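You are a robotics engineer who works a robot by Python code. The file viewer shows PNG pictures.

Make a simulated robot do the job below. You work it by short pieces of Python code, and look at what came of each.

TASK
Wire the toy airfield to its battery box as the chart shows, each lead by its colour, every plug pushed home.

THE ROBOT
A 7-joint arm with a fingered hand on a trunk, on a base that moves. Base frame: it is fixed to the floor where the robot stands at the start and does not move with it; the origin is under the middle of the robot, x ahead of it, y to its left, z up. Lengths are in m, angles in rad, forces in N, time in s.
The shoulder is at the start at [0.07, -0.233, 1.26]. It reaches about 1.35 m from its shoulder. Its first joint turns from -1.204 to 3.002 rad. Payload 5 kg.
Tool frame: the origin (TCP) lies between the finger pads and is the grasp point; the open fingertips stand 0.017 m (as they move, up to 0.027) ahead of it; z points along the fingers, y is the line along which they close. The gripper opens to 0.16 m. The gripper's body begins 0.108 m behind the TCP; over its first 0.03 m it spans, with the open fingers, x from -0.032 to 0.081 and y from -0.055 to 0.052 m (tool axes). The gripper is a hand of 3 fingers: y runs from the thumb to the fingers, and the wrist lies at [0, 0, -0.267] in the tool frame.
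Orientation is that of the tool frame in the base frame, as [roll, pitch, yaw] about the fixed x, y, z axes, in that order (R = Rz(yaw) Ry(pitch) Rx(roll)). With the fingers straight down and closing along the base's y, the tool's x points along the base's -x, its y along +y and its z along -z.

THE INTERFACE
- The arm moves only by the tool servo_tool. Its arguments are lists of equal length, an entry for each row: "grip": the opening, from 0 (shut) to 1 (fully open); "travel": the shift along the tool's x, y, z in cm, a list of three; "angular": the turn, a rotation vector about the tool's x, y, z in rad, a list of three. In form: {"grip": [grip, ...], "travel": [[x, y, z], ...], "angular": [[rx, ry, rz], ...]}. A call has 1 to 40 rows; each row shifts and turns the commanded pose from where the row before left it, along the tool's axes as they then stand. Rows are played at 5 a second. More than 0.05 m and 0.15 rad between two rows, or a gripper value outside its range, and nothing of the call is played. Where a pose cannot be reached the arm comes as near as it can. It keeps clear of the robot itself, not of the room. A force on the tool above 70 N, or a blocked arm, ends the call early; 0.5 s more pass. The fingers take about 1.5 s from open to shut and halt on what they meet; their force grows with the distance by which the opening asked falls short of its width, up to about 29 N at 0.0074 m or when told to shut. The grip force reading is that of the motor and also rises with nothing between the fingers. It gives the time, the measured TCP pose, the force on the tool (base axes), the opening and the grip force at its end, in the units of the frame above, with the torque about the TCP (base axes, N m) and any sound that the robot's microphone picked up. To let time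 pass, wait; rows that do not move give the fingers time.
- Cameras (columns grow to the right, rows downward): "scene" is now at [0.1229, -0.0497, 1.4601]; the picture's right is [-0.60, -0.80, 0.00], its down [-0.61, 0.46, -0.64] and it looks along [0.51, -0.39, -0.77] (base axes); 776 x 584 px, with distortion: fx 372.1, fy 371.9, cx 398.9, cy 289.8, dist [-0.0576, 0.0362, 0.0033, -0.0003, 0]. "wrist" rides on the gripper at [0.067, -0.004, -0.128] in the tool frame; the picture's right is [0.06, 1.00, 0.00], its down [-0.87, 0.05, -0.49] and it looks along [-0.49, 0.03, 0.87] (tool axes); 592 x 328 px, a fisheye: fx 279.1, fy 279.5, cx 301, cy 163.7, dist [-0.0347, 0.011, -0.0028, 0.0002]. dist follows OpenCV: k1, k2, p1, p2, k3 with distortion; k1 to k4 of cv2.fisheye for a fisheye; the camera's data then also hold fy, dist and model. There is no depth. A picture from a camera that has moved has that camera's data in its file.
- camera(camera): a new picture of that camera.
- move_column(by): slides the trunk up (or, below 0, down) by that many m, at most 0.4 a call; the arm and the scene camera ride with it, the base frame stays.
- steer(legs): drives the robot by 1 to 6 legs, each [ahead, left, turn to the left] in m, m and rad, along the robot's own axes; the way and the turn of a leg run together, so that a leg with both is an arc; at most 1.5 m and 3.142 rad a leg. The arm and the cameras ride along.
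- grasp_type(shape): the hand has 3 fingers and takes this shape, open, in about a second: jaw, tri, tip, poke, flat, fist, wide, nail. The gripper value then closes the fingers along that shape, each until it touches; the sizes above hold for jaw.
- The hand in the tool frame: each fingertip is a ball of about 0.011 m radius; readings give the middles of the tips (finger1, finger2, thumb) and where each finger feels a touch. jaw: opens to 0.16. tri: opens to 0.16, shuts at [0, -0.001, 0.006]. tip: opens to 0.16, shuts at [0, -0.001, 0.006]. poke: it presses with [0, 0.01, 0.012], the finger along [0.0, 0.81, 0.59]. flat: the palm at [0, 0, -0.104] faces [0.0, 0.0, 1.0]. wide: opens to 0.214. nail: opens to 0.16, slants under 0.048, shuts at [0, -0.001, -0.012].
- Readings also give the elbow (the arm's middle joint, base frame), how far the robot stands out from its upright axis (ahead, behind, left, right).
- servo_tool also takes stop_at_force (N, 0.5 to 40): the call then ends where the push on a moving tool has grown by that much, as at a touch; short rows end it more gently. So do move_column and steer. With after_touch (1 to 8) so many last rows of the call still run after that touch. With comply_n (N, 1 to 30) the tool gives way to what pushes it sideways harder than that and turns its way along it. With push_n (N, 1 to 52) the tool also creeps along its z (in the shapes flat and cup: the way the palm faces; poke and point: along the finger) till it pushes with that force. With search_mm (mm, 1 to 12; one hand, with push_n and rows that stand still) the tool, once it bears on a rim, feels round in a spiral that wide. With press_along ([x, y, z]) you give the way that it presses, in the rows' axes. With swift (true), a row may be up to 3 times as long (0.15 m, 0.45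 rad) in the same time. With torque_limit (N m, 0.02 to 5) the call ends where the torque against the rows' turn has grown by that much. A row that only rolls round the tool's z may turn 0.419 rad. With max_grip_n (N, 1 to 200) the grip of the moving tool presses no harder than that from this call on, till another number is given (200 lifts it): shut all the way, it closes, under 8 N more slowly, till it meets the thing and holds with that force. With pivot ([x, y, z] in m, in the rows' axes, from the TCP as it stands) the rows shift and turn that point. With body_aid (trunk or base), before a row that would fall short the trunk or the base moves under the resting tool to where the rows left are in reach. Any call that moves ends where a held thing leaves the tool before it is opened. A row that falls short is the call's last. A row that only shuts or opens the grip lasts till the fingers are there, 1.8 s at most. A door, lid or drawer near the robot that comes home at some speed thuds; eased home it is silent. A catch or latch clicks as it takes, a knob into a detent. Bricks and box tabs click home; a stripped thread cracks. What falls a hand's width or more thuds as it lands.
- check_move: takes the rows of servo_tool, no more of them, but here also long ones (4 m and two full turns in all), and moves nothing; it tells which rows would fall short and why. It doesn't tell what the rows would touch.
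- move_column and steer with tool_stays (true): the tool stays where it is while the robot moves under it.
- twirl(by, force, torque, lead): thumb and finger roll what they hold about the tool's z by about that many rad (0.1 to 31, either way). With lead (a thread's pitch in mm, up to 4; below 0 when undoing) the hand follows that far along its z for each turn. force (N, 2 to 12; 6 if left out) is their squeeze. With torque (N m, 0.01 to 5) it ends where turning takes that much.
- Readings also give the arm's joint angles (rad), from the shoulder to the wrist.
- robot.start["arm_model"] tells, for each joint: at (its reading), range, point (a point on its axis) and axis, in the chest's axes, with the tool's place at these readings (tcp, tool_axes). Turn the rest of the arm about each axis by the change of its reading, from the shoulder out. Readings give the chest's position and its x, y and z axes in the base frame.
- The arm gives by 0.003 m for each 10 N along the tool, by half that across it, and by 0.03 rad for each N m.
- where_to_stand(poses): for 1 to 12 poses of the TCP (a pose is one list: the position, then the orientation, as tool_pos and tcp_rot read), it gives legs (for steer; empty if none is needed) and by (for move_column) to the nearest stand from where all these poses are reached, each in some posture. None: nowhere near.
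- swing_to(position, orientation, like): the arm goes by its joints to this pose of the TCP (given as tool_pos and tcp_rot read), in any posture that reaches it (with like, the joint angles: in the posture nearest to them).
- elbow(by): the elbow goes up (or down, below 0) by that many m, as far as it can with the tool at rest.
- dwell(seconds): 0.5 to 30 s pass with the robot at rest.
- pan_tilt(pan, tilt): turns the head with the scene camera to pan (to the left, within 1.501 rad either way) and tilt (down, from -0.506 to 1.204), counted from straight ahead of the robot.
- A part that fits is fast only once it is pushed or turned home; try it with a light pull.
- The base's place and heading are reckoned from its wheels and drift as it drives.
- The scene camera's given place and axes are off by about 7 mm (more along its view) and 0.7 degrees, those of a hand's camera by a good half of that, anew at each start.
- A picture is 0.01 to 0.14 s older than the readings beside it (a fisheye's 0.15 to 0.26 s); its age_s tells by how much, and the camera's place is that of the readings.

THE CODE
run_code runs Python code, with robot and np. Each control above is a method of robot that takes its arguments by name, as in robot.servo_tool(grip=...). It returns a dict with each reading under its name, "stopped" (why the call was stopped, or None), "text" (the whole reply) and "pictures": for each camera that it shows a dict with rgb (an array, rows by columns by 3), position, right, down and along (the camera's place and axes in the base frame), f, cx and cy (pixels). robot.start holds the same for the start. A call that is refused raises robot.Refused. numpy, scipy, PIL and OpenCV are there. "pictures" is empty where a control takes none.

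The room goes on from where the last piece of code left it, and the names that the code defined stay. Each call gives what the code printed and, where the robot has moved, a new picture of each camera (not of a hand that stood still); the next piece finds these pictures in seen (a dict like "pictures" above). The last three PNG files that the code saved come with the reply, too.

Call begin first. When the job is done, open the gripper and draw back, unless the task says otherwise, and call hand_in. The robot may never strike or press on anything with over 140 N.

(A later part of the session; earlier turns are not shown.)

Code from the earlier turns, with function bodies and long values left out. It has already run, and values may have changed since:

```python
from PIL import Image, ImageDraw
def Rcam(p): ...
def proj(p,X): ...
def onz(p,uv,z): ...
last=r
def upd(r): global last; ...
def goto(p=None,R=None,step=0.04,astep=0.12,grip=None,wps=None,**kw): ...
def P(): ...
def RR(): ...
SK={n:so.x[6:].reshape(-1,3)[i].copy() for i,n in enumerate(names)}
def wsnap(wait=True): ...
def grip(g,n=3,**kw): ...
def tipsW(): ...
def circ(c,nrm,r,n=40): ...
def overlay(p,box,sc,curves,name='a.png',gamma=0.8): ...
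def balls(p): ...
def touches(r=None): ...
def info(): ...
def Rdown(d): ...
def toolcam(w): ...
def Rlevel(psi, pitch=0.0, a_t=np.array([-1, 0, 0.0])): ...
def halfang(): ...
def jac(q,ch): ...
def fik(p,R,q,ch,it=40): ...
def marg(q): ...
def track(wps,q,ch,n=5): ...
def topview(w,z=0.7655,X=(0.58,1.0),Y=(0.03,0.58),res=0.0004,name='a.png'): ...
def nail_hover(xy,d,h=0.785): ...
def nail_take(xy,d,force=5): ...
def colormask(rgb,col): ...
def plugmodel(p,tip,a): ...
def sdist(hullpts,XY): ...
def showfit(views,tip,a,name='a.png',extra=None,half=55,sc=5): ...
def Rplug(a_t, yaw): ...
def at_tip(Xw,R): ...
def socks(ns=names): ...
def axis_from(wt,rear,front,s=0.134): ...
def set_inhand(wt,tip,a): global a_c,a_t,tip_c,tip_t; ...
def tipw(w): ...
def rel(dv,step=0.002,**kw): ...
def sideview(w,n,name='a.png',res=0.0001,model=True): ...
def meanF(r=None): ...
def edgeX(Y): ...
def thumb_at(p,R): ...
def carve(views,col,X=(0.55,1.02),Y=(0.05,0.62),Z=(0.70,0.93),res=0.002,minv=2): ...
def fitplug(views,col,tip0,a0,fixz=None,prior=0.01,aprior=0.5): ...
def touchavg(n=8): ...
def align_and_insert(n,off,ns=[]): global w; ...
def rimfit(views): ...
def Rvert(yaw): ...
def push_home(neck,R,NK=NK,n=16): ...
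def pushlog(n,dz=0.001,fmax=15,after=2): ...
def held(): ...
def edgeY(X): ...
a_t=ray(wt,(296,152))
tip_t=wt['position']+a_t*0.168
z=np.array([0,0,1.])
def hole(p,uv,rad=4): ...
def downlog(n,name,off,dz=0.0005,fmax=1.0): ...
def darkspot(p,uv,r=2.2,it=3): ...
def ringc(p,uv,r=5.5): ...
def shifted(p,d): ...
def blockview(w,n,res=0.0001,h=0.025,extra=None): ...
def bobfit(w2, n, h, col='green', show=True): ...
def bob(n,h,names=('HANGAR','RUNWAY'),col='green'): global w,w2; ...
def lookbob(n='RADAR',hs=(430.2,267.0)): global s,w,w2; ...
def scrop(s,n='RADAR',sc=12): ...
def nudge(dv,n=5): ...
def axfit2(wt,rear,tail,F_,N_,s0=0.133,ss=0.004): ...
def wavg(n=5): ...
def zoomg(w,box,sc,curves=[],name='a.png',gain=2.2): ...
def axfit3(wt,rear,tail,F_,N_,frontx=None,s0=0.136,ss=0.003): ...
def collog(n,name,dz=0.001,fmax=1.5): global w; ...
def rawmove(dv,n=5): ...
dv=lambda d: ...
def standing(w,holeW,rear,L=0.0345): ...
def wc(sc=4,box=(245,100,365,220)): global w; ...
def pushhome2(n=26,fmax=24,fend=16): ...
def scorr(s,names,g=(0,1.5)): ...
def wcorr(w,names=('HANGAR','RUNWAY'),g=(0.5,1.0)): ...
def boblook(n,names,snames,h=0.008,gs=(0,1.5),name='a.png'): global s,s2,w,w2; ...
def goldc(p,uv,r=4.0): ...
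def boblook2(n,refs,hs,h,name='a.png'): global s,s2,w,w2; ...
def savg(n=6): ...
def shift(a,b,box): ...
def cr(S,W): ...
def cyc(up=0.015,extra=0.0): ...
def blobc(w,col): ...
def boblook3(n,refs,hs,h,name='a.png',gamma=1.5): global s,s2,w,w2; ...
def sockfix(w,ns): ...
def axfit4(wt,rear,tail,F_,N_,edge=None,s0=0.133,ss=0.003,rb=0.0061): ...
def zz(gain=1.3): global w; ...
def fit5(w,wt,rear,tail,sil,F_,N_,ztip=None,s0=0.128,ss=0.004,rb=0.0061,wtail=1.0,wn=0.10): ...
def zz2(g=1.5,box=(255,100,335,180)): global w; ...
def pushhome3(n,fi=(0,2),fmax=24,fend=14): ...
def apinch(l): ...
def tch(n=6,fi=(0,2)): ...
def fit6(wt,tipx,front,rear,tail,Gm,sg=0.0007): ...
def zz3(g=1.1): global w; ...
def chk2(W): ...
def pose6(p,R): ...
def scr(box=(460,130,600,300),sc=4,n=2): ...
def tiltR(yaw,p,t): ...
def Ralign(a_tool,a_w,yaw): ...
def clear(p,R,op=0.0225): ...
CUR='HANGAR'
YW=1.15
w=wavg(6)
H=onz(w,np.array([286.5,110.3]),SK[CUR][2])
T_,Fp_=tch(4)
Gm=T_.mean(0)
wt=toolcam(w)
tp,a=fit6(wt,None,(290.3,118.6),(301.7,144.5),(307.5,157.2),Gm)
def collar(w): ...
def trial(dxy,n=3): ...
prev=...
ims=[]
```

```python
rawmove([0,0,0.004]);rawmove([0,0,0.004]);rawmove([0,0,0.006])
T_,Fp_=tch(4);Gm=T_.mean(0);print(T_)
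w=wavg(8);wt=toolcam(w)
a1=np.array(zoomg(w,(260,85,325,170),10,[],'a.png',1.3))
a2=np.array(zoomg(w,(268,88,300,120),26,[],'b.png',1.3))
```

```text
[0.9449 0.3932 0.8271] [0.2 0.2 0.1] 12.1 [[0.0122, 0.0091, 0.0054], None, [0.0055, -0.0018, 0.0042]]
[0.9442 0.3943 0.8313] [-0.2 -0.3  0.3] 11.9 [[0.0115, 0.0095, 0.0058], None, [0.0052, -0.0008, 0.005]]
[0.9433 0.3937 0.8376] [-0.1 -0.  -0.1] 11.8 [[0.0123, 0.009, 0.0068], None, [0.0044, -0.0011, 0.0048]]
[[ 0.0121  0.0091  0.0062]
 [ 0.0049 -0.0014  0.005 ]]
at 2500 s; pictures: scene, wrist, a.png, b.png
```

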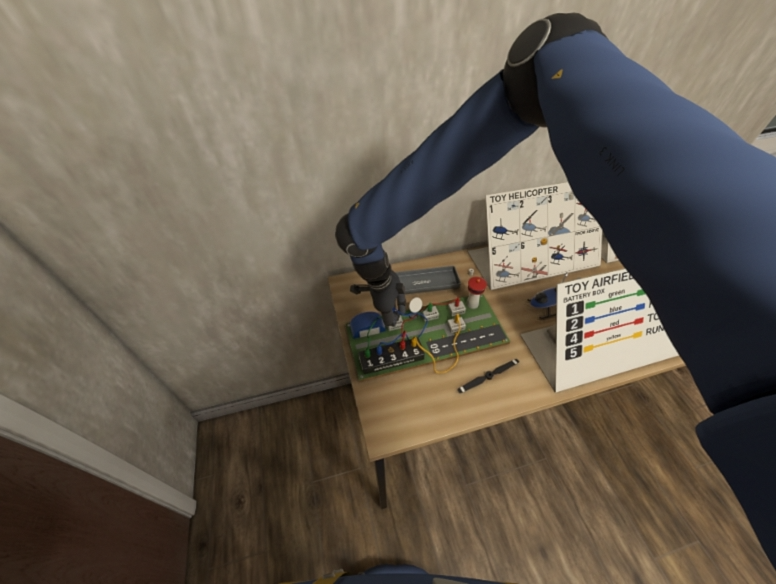

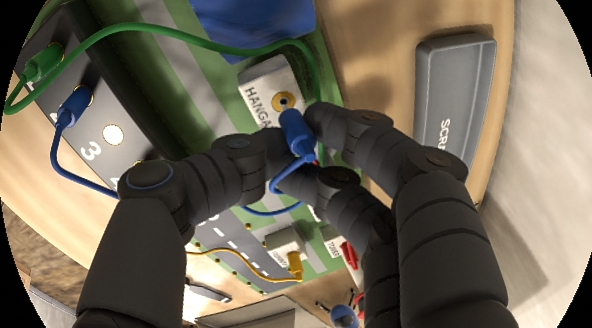

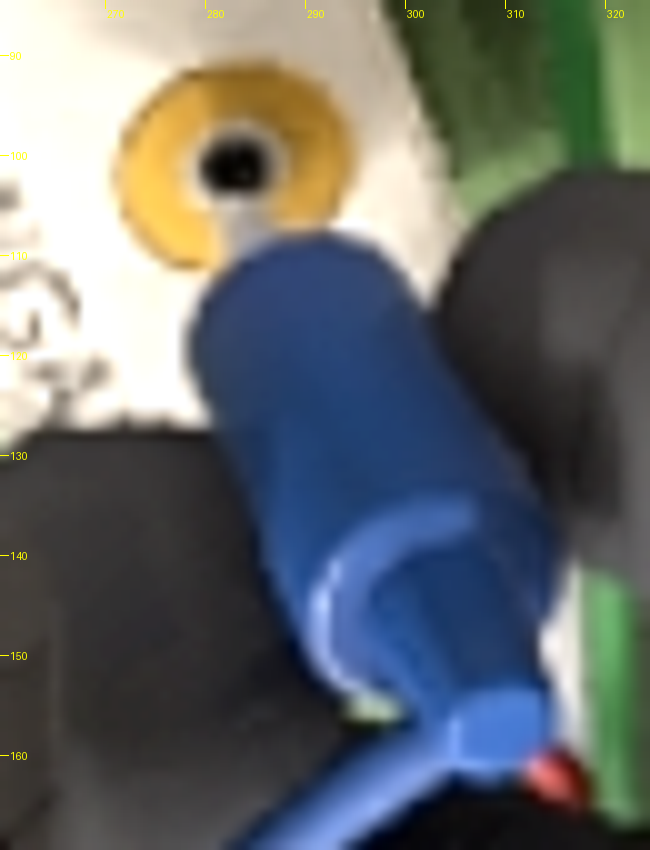

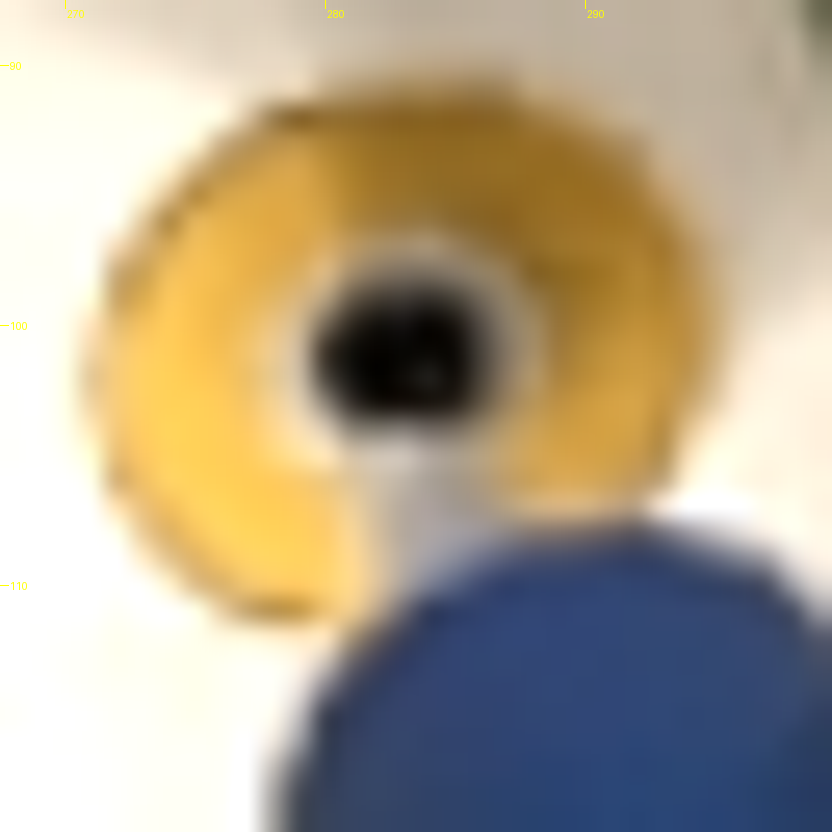

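```python
tp,a=fit6(wt,(284.3,106.7),(289.5,118.0),(303.0,144.7),(309.5,157.7),Gm)
set_inhand(wt,tp,a)
H=onz(w,np.array([283.0,101.2]),SK[CUR][2]);off=H-SK[CUR];print(off,tipw(w)-H,Rcam(w)@a_c)
R=Rplug(a_t,YW)
pt=P()+RR()@tip_t-R@tip_t
goto(pt,R,step=0.005,astep=0.02);upd(robot.dwell(seconds=1))
w=wavg(6);u0=proj(w,H);h=hole(w,u0);print(u0,h)
H=onz(w,darkspot(w,h if h is not None else u0,r=2.5),SK[CUR][2]);off=H-SK[CUR];e=tipw(w)-H;print(e,Rcam(w)@a_c)
zoomg(w,(260,85,325,170),10,plugmodel(w,tipw(w),Rcam(w)@a_c)+[circ(H,z,0.0022)],'a.png',1.3)
```

```text
res [-0.7 -0.7  0.8  0.9  0.3  0.9 -0.8 -1.2 -0.3 -0.3 -0.   0.1] tp [ 0.0149 -0.0055  0.0353] a [ 0.1933 -0.3007  0.9339] along 0.031783188837389016
[-0.0004  0.0002  0.    ] [-0.0007  0.0007  0.007 ] [-0.0424  0.0349 -0.9985]
[281.9269 101.7448] None
[-0.0004 -0.0004  0.0057] [ 0.0043  0.0047 -1.    ]
at 2502 s; pictures: scene, wrist, a.png
```

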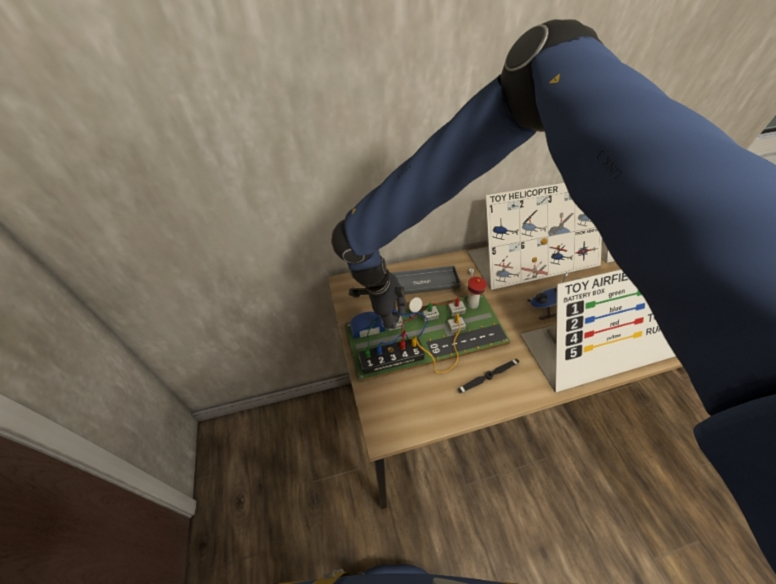

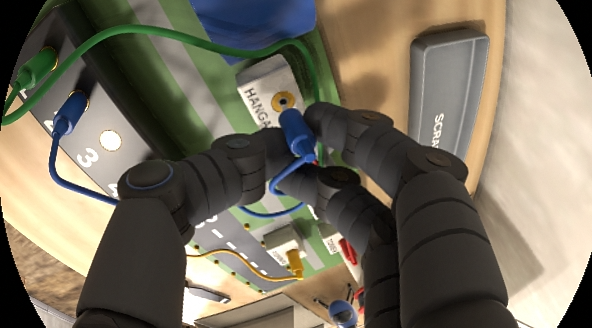

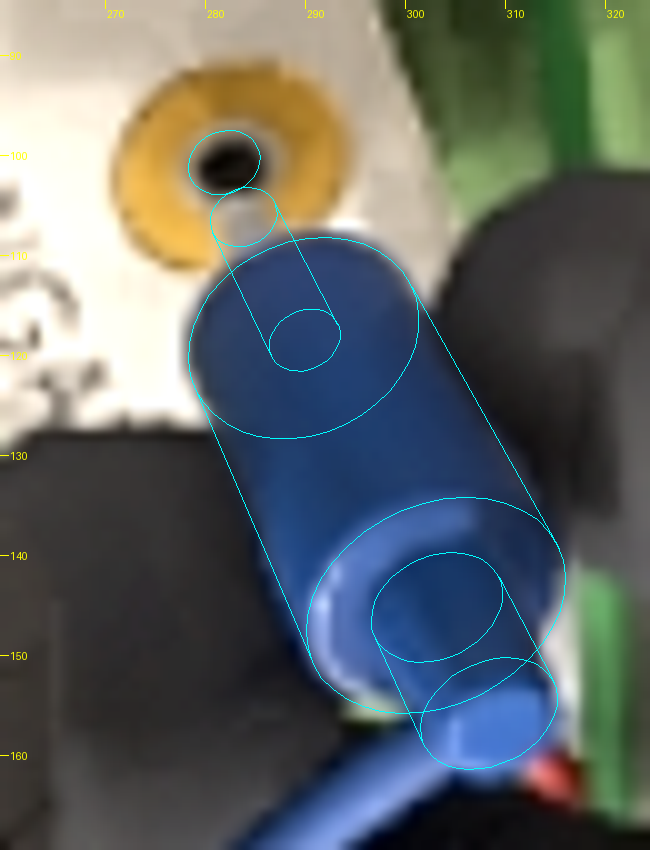

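```python
H=onz(w,np.array([282.7,101.0]),SK[CUR][2]);off=H-SK[CUR];e=tipw(w)-H;print(e)
rawmove([-e[0]*0.8,-e[1],0])
ims=[];box=(262,85,307,130)
zz3()
upd(robot.move_column(by=-0.004));upd(robot.dwell(seconds=0.8));print(meanF());zz3()
collog(7,CUR,fmax=1.2);zz3()
pushhome3(4,fmax=5.5);zz3();print(collar(w))
Image.fromarray(np.hstack(ims)).save('a.png')
```

```text
[-0.0008 -0.0001  0.0057]
[0.941  0.3943 0.8363] [0.1 0.1 0.1] 12.1 [[0.0121, 0.0093, 0.0061], None, [0.0052, -0.0007, 0.0051]]
[0.3 0.4 0. ]
0 [ 0.      0.0013 -0.0002] [ 0.3 -0.1 -0.4]
1 [ 0.      0.001  -0.0008] [ 0.1 -0.1 -0.1]
2 [-0.0006  0.0024 -0.0009] [-0.  -0.  -0.1]
3 [-0.0016  0.0006 -0.0027] [-0.2  0.1 -0. ]
4 [-0.0001  0.     -0.0024] [ 0.2  0.2 -0.1]
5 [-0.001   0.0012 -0.0042] [-0.1  0.2  0.1]
6 [-0.001   0.0013 -0.0046] [ 0.   0.  -0.2]
0 z 0.8244 F [-0.3  0.2  1.3] gf 12.3 [[0.0124, 0.0089, 0.0061], None, [0.0044, -0.0008, 0.0047]] []
1 z 0.8241 F [-0.4 -0.5  3.5] gf 12.2 [[0.0124, 0.0088, 0.0061], None, [0.0051, -0.0024, 0.0047]] []
2 z 0.8240 F [-0.1 -0.7  5.5] gf 11.8 [[0.0116, 0.0088, 0.0065], None, [0.005, -0.0011, 0.0049]] []
(np.float64(284.9), np.float64(107.1), 179)
at 2520 s; pictures: scene, wrist, a.png
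```

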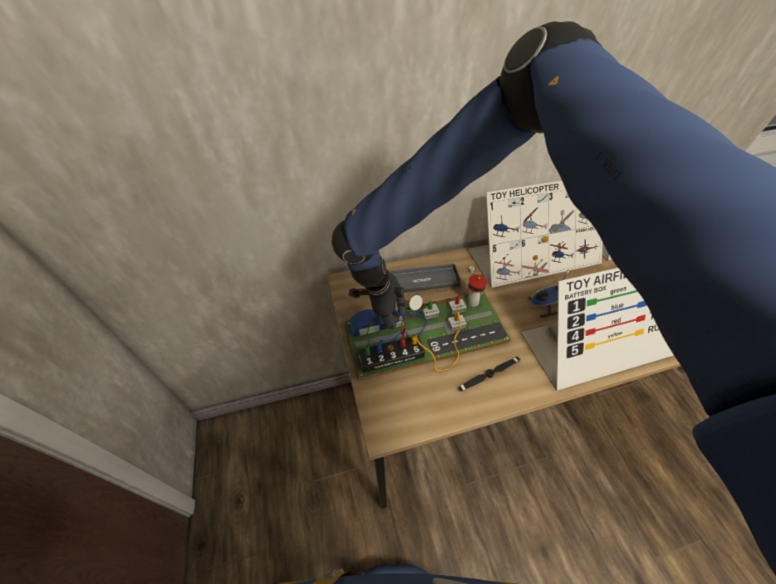

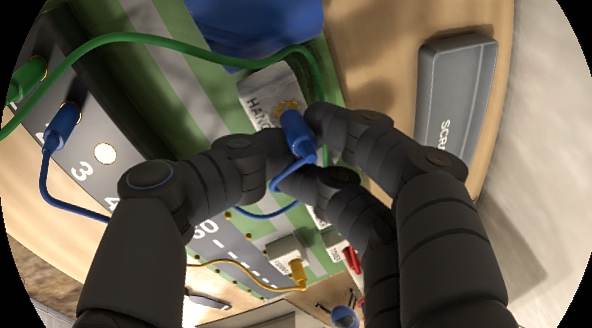

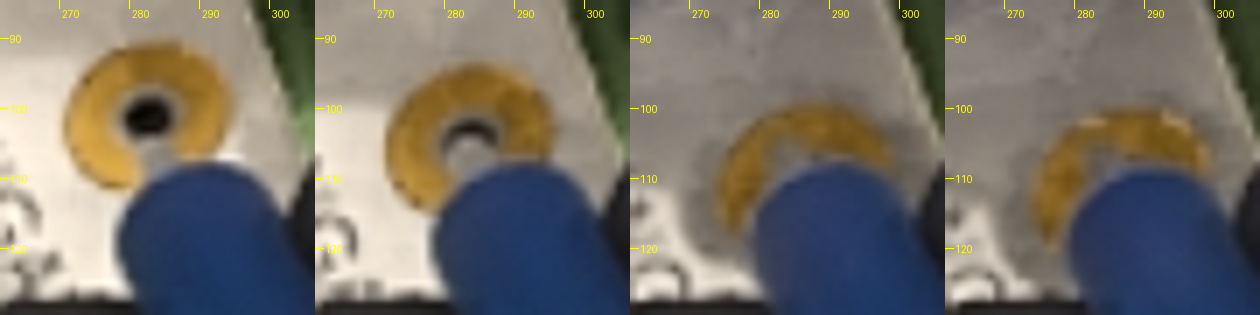

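```python
w=wavg(6)
zoomg(w,(268,92,305,125),22,[],'b.png',1.4)
Hc=onz(w,np.array([286.6,110.7]),SK[CUR][2]);Tc=onz(w,np.array([284.2,106.9]),SK[CUR][2]);e=Tc-Hc;print(e)
rawmove([0,0,0.003]);rawmove([0,0,0.002]);rawmove([-e[0],-e[1],0])
ims=[];zz3(1.3)
collog(3,CUR,fmax=1.2);zz3(1.3)
collog(3,CUR,fmax=1.2);zz3(1.3)
Image.fromarray(np.hstack(ims)).save('a.png')
```

```text
[-0.0005  0.003   0.    ]
[0.9434 0.3964 0.8253] [-0.2 -0.2  0.4] 11.8 [[0.0112, 0.009, 0.0065], None, [0.0065, -0.0011, 0.0047]]
[0.942  0.3942 0.8294] [ 0.  -0.1 -0.1] 12.4 [[0.0113, 0.0091, 0.0058], None, [0.0062, -0.0014, 0.0056]]
[0.9429 0.3924 0.8277] [ 0.1 -0.1 -0.1] 11.7 [[0.0117, 0.0089, 0.0061], None, [0.0059, -0.0006, 0.005]]
0 [ 0.0001 -0.0015 -0.0045] [ 0.  -0.3  0.1]
1 [ 0.001  -0.0023 -0.0045] [ 0.2 -0.2  0.1]
2 [ 0.001  -0.0021 -0.0049] [-0.1  0.1 -0.1]
0 [ 0.0016 -0.0006 -0.0071] [-0.3 -0.7  2.7]
at 2531 s; pictures: scene, wrist, b.png, a.png
```

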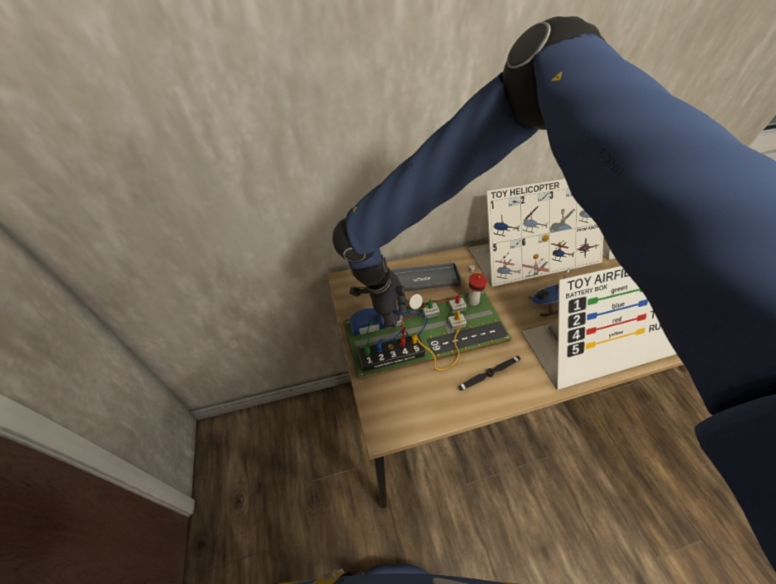

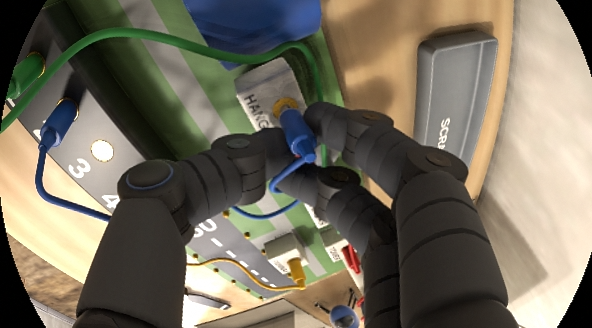

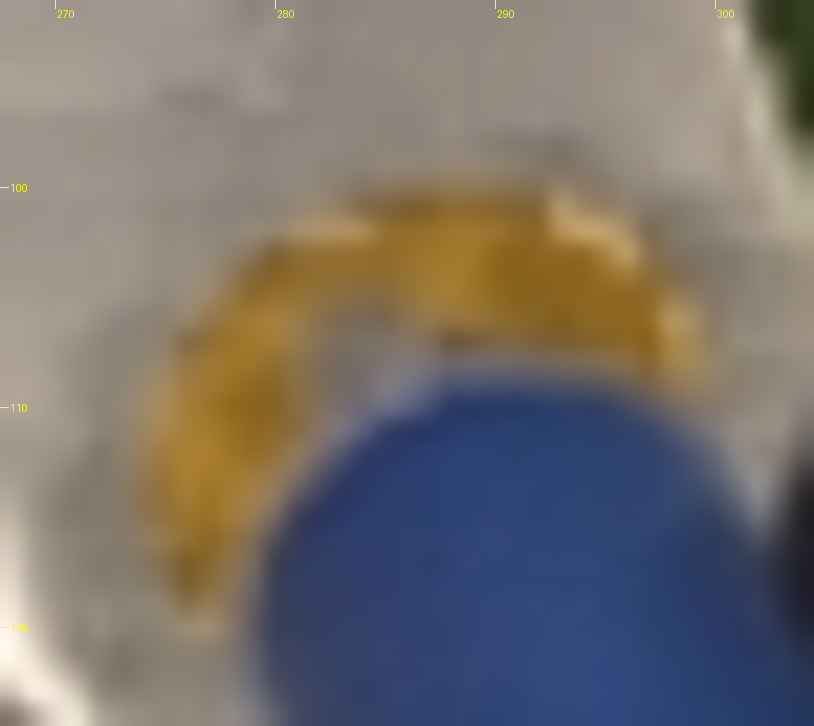

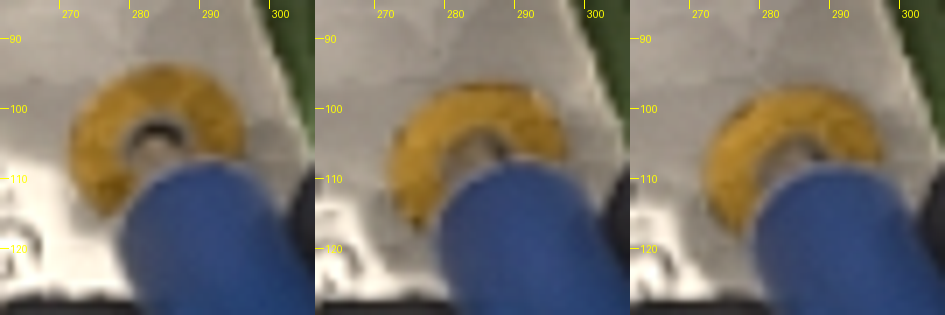

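```python
rawmove([0,0,0.002]);rawmove([0.0004,-0.0011,0])
ims=[];zz3(1.3)
pushhome3(4,fmax=4.5);zz3(1.3)
pushhome3(3,fmax=5.5) if meanF()[2]<4.5 else None;zz3(1.3)
Image.fromarray(np.hstack(ims)).save('a.png')
```

```text
[0.9416 0.3923 0.8249] [ 0.  -0.2  0.2] 11.5 [[0.0121, 0.0086, 0.0061], None, [0.0062, -0.0013, 0.005]]
[0.9437 0.3912 0.8266] [ 0.2  0.1 -0.2] 11.9 [[0.0127, 0.0093, 0.0059], None, [0.0052, -0.0005, 0.0046]]
0 z 0.8250 F [ 0.1 -0.1 -0.1] gf 12.3 [[0.0121, 0.0095, 0.0063], None, [0.0054, -0.0006, 0.0052]] []
1 z 0.8236 F [0.4 0.1 0.1] gf 11.9 [[0.0124, 0.0085, 0.0058], None, [0.0053, -0.0005, 0.0045]] []
2 z 0.8220 F [-0.1 -0.7  0.2] gf 12.1 [[0.0118, 0.0088, 0.0054], None, [0.0051, -0.0009, 0.0055]] []
3 z 0.8219 F [-0.4 -1.3  0.6] gf 12.2 [[0.0122, 0.0091, 0.0061], None, [0.0052, -0.001, 0.0037]] []
0 z 0.8208 F [-0.4 -0.5  1.3] gf 12.1 [[0.012, 0.0085, 0.0065], None, [0.0048, 0.0, 0.0047]] []
1 z 0.8218 F [-0.3 -1.   2.8] gf 11.8 [[0.0121, 0.0089, 0.006], None, [0.0059, -0.0003, 0.0051]] []
2 z 0.8213 F [-0.2 -1.   3.2] gf 12.6 [[0.0114, 0.0086, 0.0058], None, [0.0051, -0.0012, 0.0058]] []
at 2541 s; pictures: scene, wrist, a.png
```

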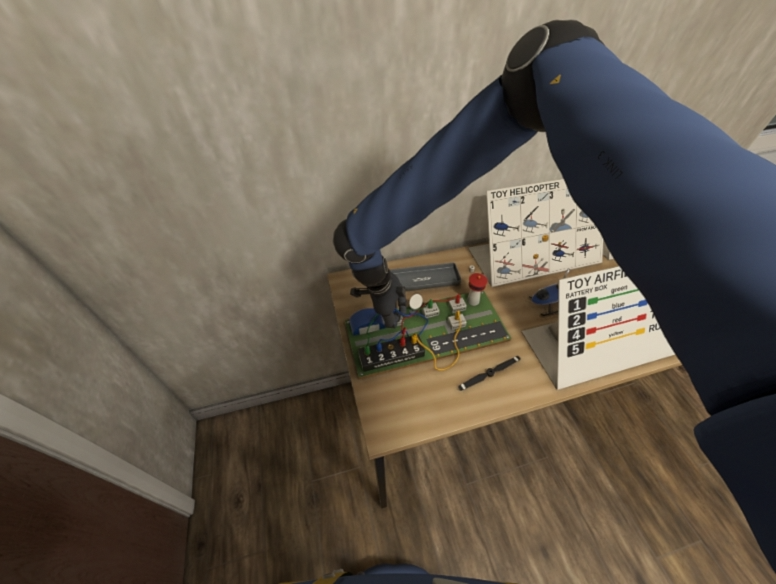

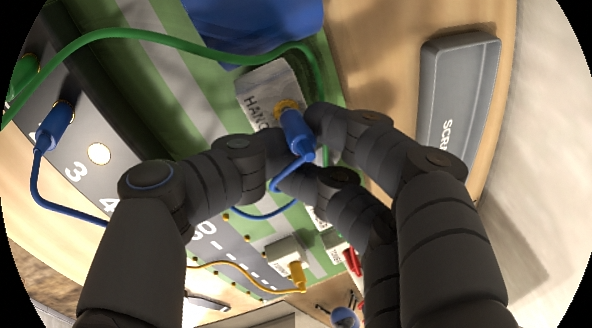

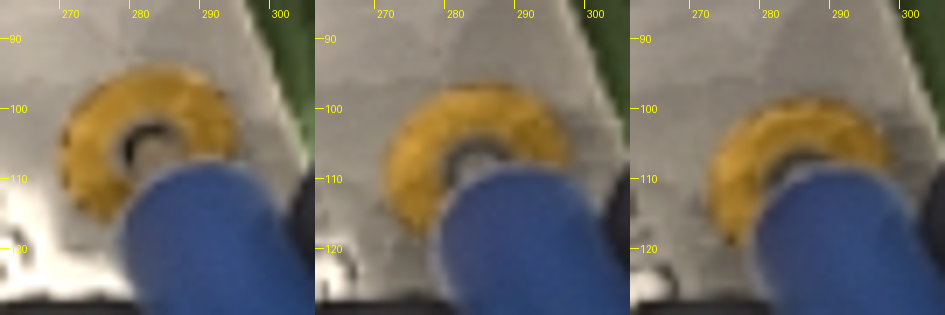

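```python
rawmove([-0.0002,-0.001,0])
ims=[];box=(260,85,325,170)
pushhome3(4,fmax=8.5);zz3(1.3)
if meanF()[2]<8.5: pushhome3(5,fmax=9.5)
zz3(1.3)
Image.fromarray(np.hstack(ims)).save('a.png')
```

```text
[0.9427 0.3903 0.8191] [ 0.2 -0.8  3.5] 12.1 [[0.0116, 0.0091, 0.0052], None, [0.0049, -0.0016, 0.0056]]
0 z 0.8178 F [ 0.7 -0.5  2.8] gf 12.2 [[0.0116, 0.0091, 0.0063], None, [0.0059, -0.0011, 0.0045]] []
1 z 0.8182 F [ 0.8 -0.   2.9] gf 12.3 [[0.0119, 0.0086, 0.0053], None, [0.0064, -0.0018, 0.0037]] []
2 z 0.8174 F [ 0.7 -0.2  2.8] gf 11.8 [[0.0114, 0.0086, 0.006], None, [0.0063, -0.0017, 0.0044]] []
3 z 0.8164 F [ 0.  -0.7  4.2] gf 11.8 [[0.0119, 0.0082, 0.0061], None, [0.0048, -0.001, 0.0053]] []
0 z 0.8159 F [-0.2 -0.8  5.7] gf 12.0 [[0.0121, 0.0087, 0.0059], None, [0.0054, -0.0009, 0.0049]] []
1 z 0.8151 F [-0.1 -1.   6.1] gf 11.7 [[0.0127, 0.009, 0.0062], None, [0.005, -0.0011, 0.0047]] []
2 z 0.8151 F [-0.8 -0.6  7.5] gf 12.3 [[0.0125, 0.009, 0.0055], None, [0.0052, -0.0012, 0.0042]] []
3 z 0.8148 F [-0.1 -1.2  8.1] gf 12.3 [[0.012, 0.0093, 0.0057], None, [0.0056, -0.0005, 0.0042]] []
4 z 0.8133 F [-0.8 -1.6 10.3] gf 12.4 [[0.0121, 0.0105, 0.006], None, [0.0059, -0.0024, 0.0059]] []
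at 2552 s; pictures: scene, wrist, a.png
```

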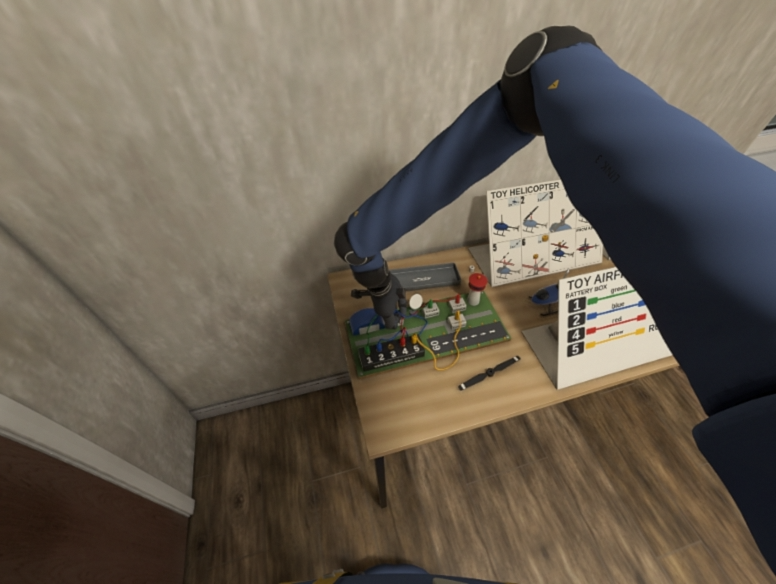

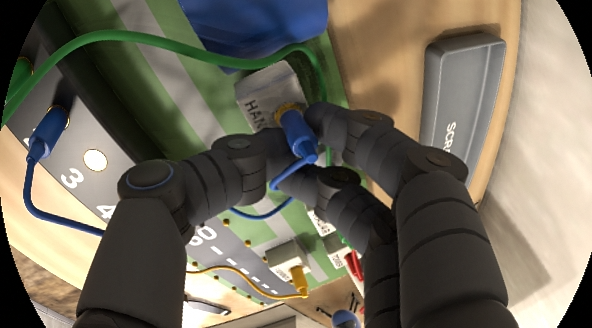

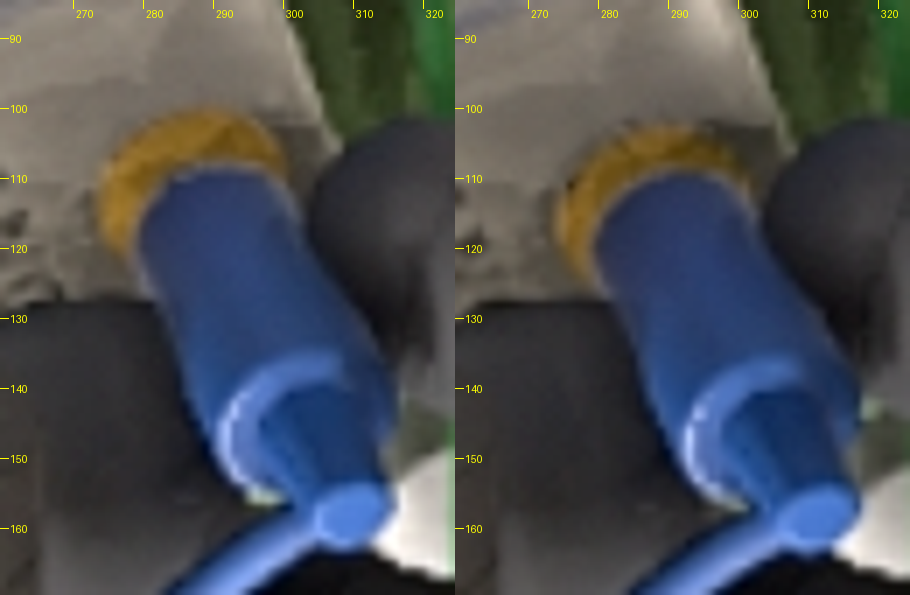

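```python
rawmove([0,0,0.004])
grip(0.1,n=5,max_grip_n=3);info()
rawmove([0,0,0.008]);rawmove([0,0,0.005])
w=wavg(2);w0=w
Hh=SK[CUR]+off
Rn_=Rplug(apinch(0.14),YW)
G=np.array([Hh[0],Hh[1],Hh[2]+0.0295+0.007])
pn=G-Rn_@np.array([0.0074,0.0008,0.0052]);print(pn,P(),chk2([(pn,Rn_)]))
goto(pn,Rn_,step=0.003,astep=0.04,stop_at_force=2.5);upd(robot.dwell(seconds=0.8));info()
w=wavg(5)
cs=[circ(Hh+[0,0,h],z,r_) for h,r_ in [(0,0.0075),(0.0295,0.0065)]]
a1=np.array(zoomg(w,(245,85,335,175),8,cs+balls(w),'a.png',1.3))
a2=np.array(zoomg(w,(245,85,335,175),8,[],'a.png',1.3))
Image.fromarray(np.hstack([a1,a2])).save('a.png')
```

```text
[0.9444 0.3914 0.8147] [ 0.  -1.2  2.7] 12.2 [[0.0123, 0.0086, 0.0055], None, [0.0059, -0.0008, 0.0037]]
t 2554.7 p [0.9443 0.3908 0.8173] F [ 2.7 -1.8 11.5] op 0.015 gf 0.0 tips [[0.0153, 0.0177, 0.0067], [-0.0147, 0.0181, 0.0066], [-0.0001, -0.0194, 0.0046]] touch [None, None, [0.0066, -0.0216, 0.019]] h [0.0535 0.0593 0.0472] {}
[0.9415 0.3898 0.8218] [ 0.4 -0.2  0. ] 0.0 [[0.0126, 0.0085, 0.0042], None, None]
[0.9433 0.3896 0.8274] [ 0.3  0.2 -0.1] 0.2 None
[0.947  0.3935 0.8351] [0.9433 0.3896 0.8273] every row is in reach
t 2559.8 p [0.9471 0.3947 0.8351] F [ 0.3 -0.9  0.1] op 0.0164 gf 0.0 tips [[0.0142, 0.0188, 0.0061], [-0.0153, 0.0192, 0.0059], [0.0004, -0.0201, 0.0055]] touch None h [0.0705 0.0732 0.0669] {}
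at 2560 s; pictures: scene, wrist, a.png
```

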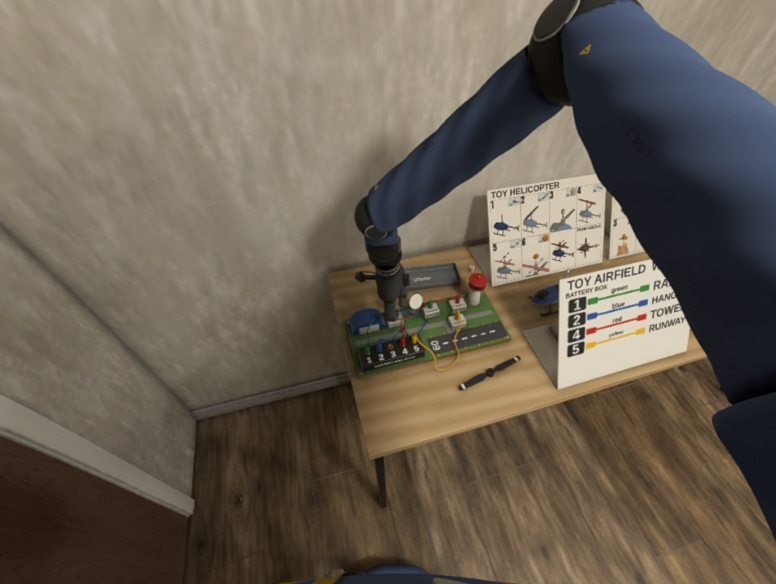

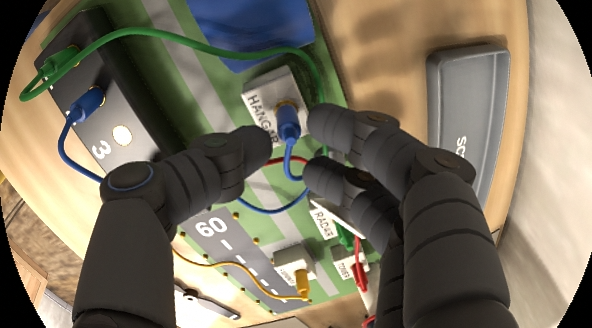

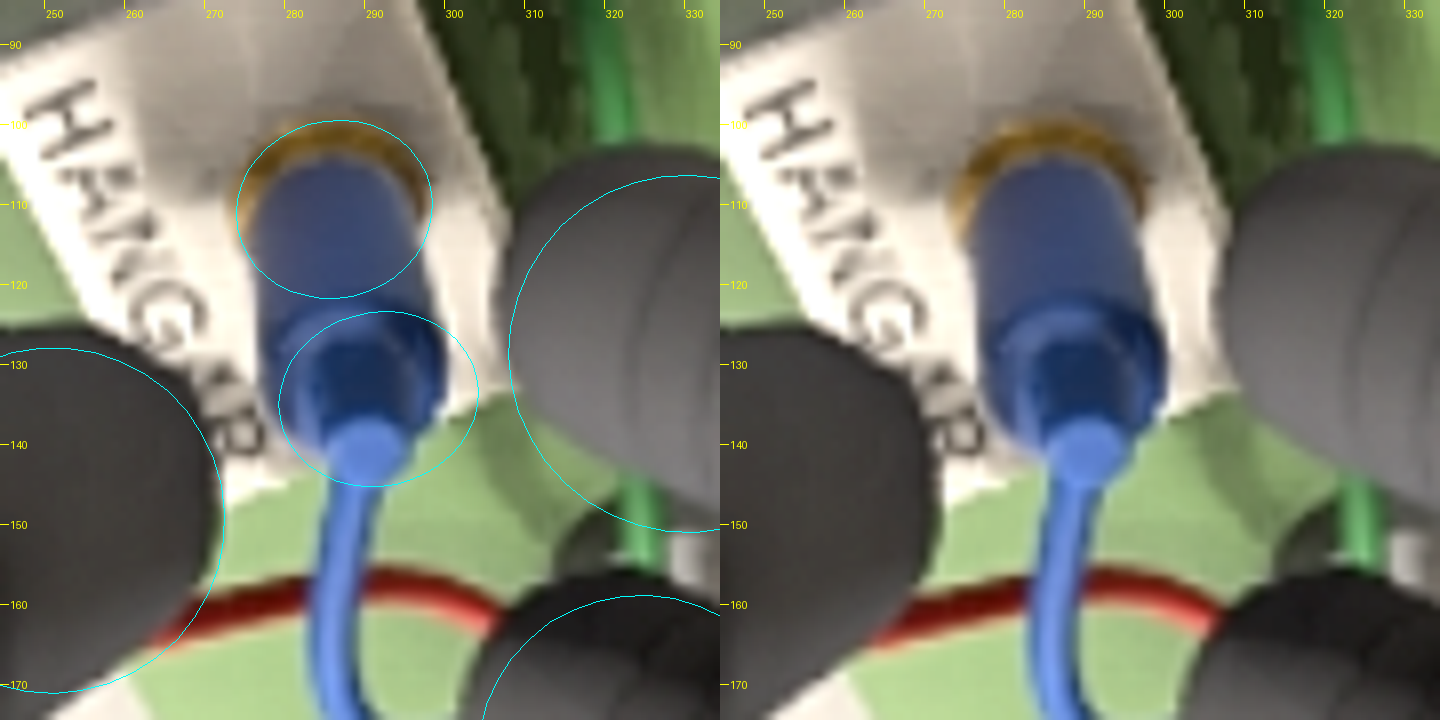

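```python
H=onz(w,np.array([285.5,110.0]),SK[CUR][2]);print(H-SK[CUR])
A,aa,t=standing(w,H,(288.5,132.0),L=0.028);print(A-H,aa)
G=A-aa*0.0062
d=G-(w['P']+w['R']@np.array([0.0076,0.0008,0.0052]));print(d)
rawmove(d)
ims=[];zz2(1.4)
grip(0.0,n=8,max_grip_n=3);info();zz2(1.4)
grip(0.0,n=4,max_grip_n=10);info();zz2(1.4)
Image.fromarray(np.hstack(ims)).save('a.png')
```

```text
[-0.0001  0.0013  0.    ]
[-0.001   0.0006  0.028 ] [ 0.0339 -0.0197 -0.9992]
[-0.0016  0.0001 -0.0023]
[0.945  0.394  0.8329] [-0.1 -0.  -0.2] 0.1 None
t 2564.3 p [0.945  0.3942 0.8327] F [-0.   1.3  0.3] op 0.0002 gf 3.0 tips [[0.0151, 0.0134, 0.0071], [-0.0145, 0.006, 0.0063], [0.0001, -0.011, 0.0054]] touch [[0.0109, 0.0077, 0.0115], None, [0.0042, -0.001, 0.0094]] h [0.0663 0.0685 0.0658] {}
t 2565.7 p [0.945  0.3942 0.8327] F [0.4 0.2 1.4] op 0.0002 gf 5.1 tips [[0.0142, 0.0143, 0.0054], [-0.0147, 0.0053, 0.0065], [-0.0002, -0.0101, 0.0046]] touch [[0.0106, 0.0085, 0.011], None, [0.0042, -0.0018, 0.0096]] h [0.0682 0.0682 0.0668] {}
at 2566 s; pictures: scene, wrist, a.png
```

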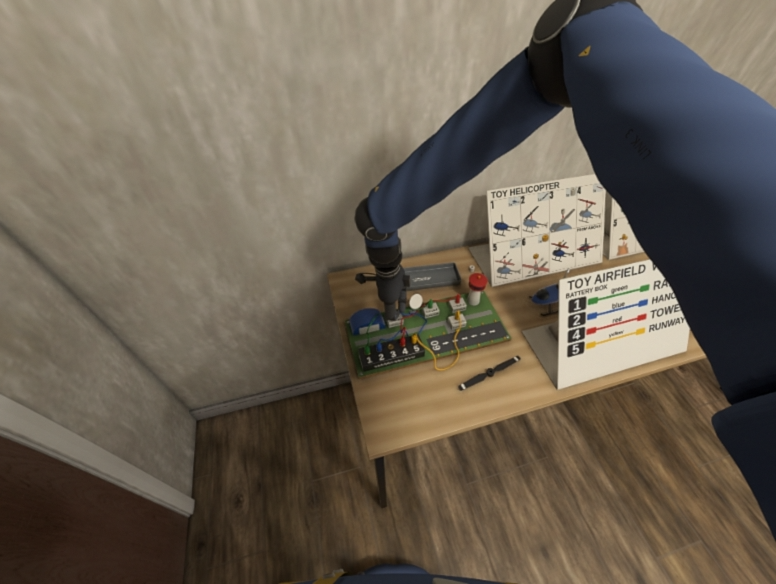

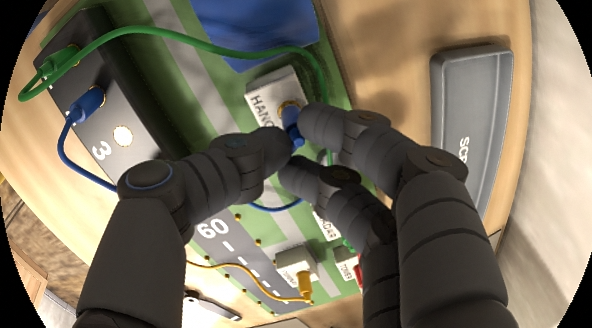

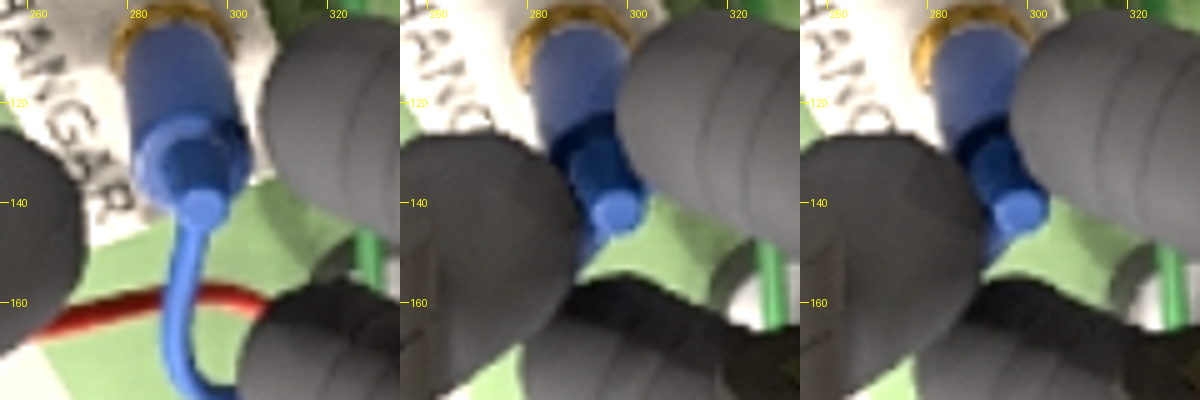

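```python
k=pushhome3(14,fend=14,fmax=17)
print(k, P())
```

```text
0 z 0.8337 F [ 0.  -0.1  2.7] gf 4.9 [[0.0111, 0.0074, 0.0107], None, [0.0042, -0.0018, 0.0104]] []
1 z 0.8335 F [ 0.2 -0.3  3.2] gf 5.4 [[0.0116, 0.0078, 0.0109], None, [0.0041, -0.0017, 0.0099]] []
2 z 0.8320 F [-0.8 -0.   5.6] gf 5.0 [[0.0114, 0.0086, 0.0109], None, [0.0037, -0.0013, 0.0089]] []
3 z 0.8317 F [-1.1 -0.   8. ] gf 4.8 [[0.0113, 0.0073, 0.0103], None, [0.0036, -0.0017, 0.0087]] []
4 z 0.8316 F [-0.9  0.3  8. ] gf 4.5 [[0.0123, 0.0083, 0.0101], None, [0.0042, -0.002, 0.009]] []
5 z 0.8322 F [-1.5  0.1 10.4] gf 4.8 [[0.0105, 0.0084, 0.0099], None, [0.0033, -0.0017, 0.0073]] []
6 z 0.8318 F [-2.   0.4 12.6] gf 4.7 [[0.0109, 0.0081, 0.0109], None, [0.0041, -0.0017, 0.0074]] []
7 z 0.8296 F [-1.5  0.3 12.9] gf 5.2 [[0.0114, 0.0089, 0.0092], None, [0.0034, -0.0011, 0.0079]] []
8 z 0.8267 F [-1.4  0.2  9. ] gf 4.6 [[0.0111, 0.0084, 0.0102], None, [0.0042, -0.0016, 0.008]] ['heard: snap']
9 z 0.8261 F [-0.9  0.7  9.7] gf 5.3 [[0.0101, 0.01, 0.0109], None, [0.0039, -0.0013, 0.008]] []
10 z 0.8260 F [-1.3  0.4 11. ] gf 5.1 [[0.0103, 0.0086, 0.0099], None, [0.0027, -0.001, 0.0082]] []
11 z 0.8257 F [-2.7  1.3 13.1] gf 4.6 [[0.0116, 0.0082, 0.0091], None, [0.0042, -0.0019, 0.0074]] []
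12 z 0.8254 F [-3.1  0.4 16.1] gf 4.9 [[0.0111, 0.0094, 0.0088], None, [0.0044, -0.001, 0.0075]] []
8 [0.9449 0.3953 0.8254]
at 2578 s; pictures: scene, wrist
```

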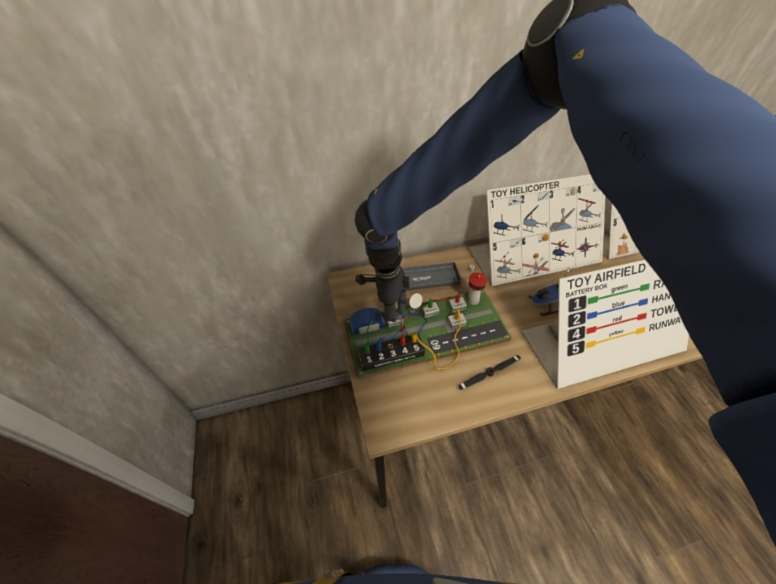

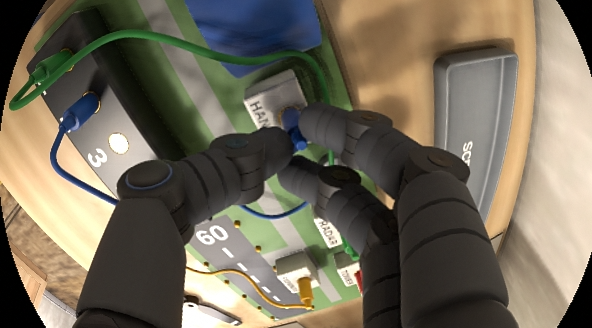

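```python
rawmove([0,0,0.005])
r=grip(0.2,n=5,max_grip_n=200)
print(P(), meanF())
```

```text
[0.9451 0.3961 0.8258] [-2.5  1.   6.5] 5.2 [[0.0109, 0.0076, 0.0097], None, [0.005, -0.0022, 0.0091]]
[0.9448 0.3966 0.8261] [-0.   0.1  0.4]
at 2582 s; pictures: scene, wrist
```

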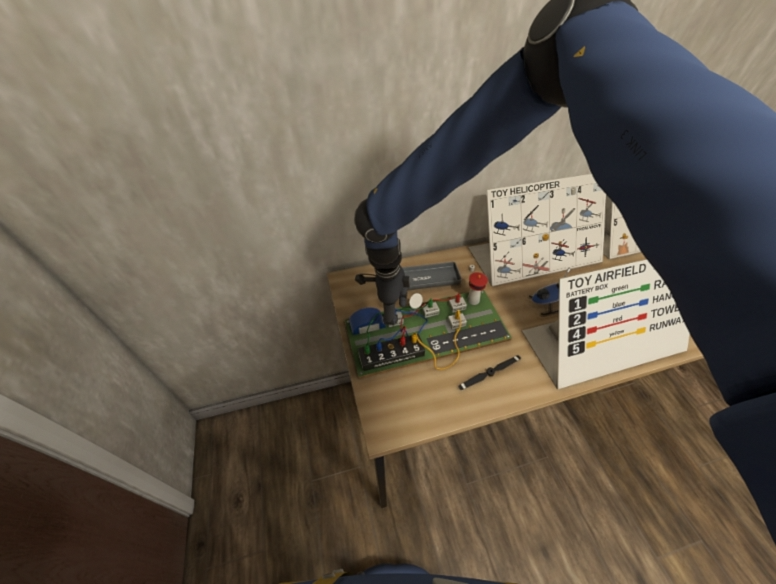

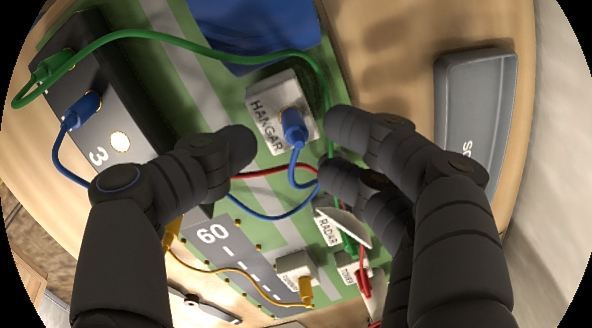

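```python
r=goto(P()+[0,0,0.025],RR(),step=0.004,stop_at_force=2.5)
print(r['stopped'],P(),meanF(),r.get('touch'))
w=wavg(3);zoomg(w,(200,60,420,280),4,name='a.png',gain=1.6)
```

```text
None [0.946  0.3951 0.8487] [-0.2 -0.7  0.9] None
at 2584 s; pictures: scene, wrist, a.png
```

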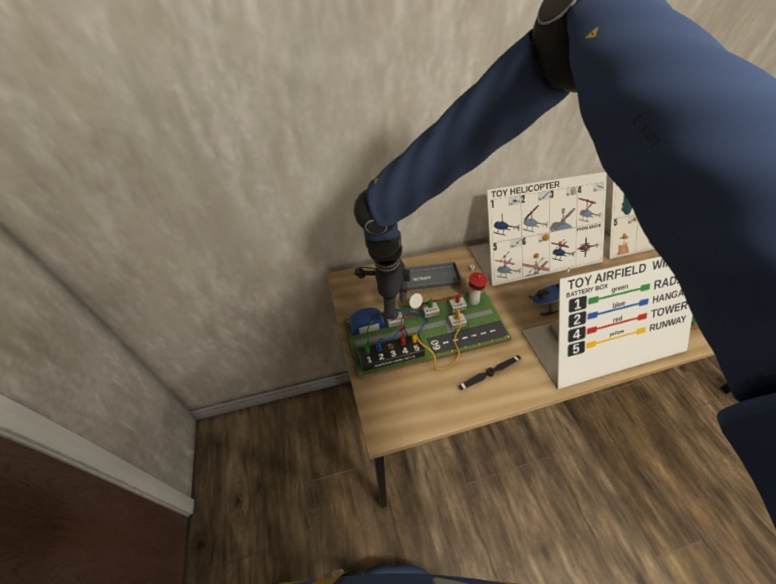

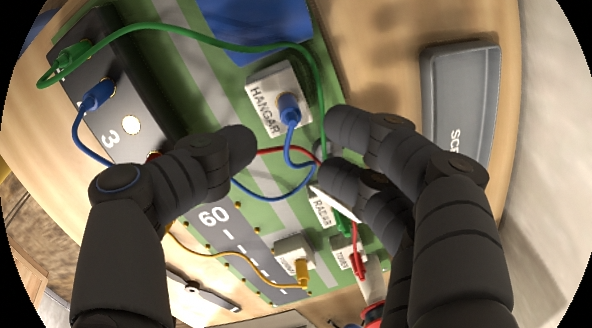

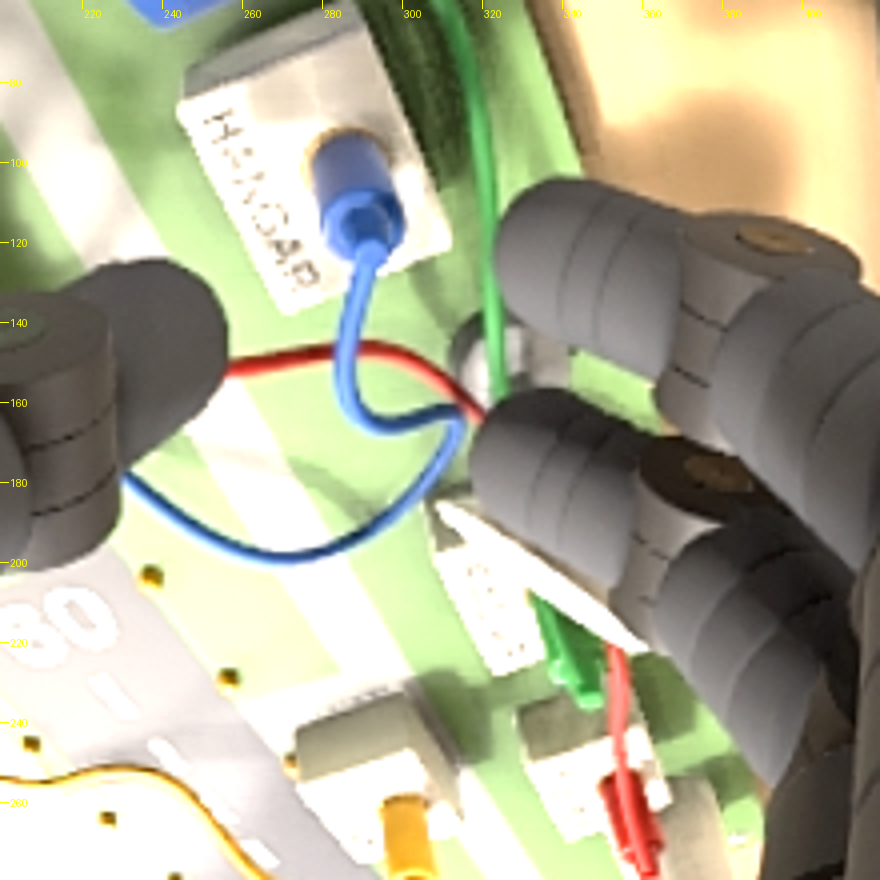

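```python
r=goto(P()+[0,0,0.06],RR(),step=0.006,stop_at_force=2.5)
print(r['stopped'],P(),meanF(),r.get('touch'))
w=wavg(3);zoomg(w,(60,20,420,300),3,name='a.png',gain=1.3)
```

```text
None [0.9448 0.3964 0.9088] [ 0.1 -0.  -0.7] None
at 2587 s; pictures: scene, wrist, a.png
```

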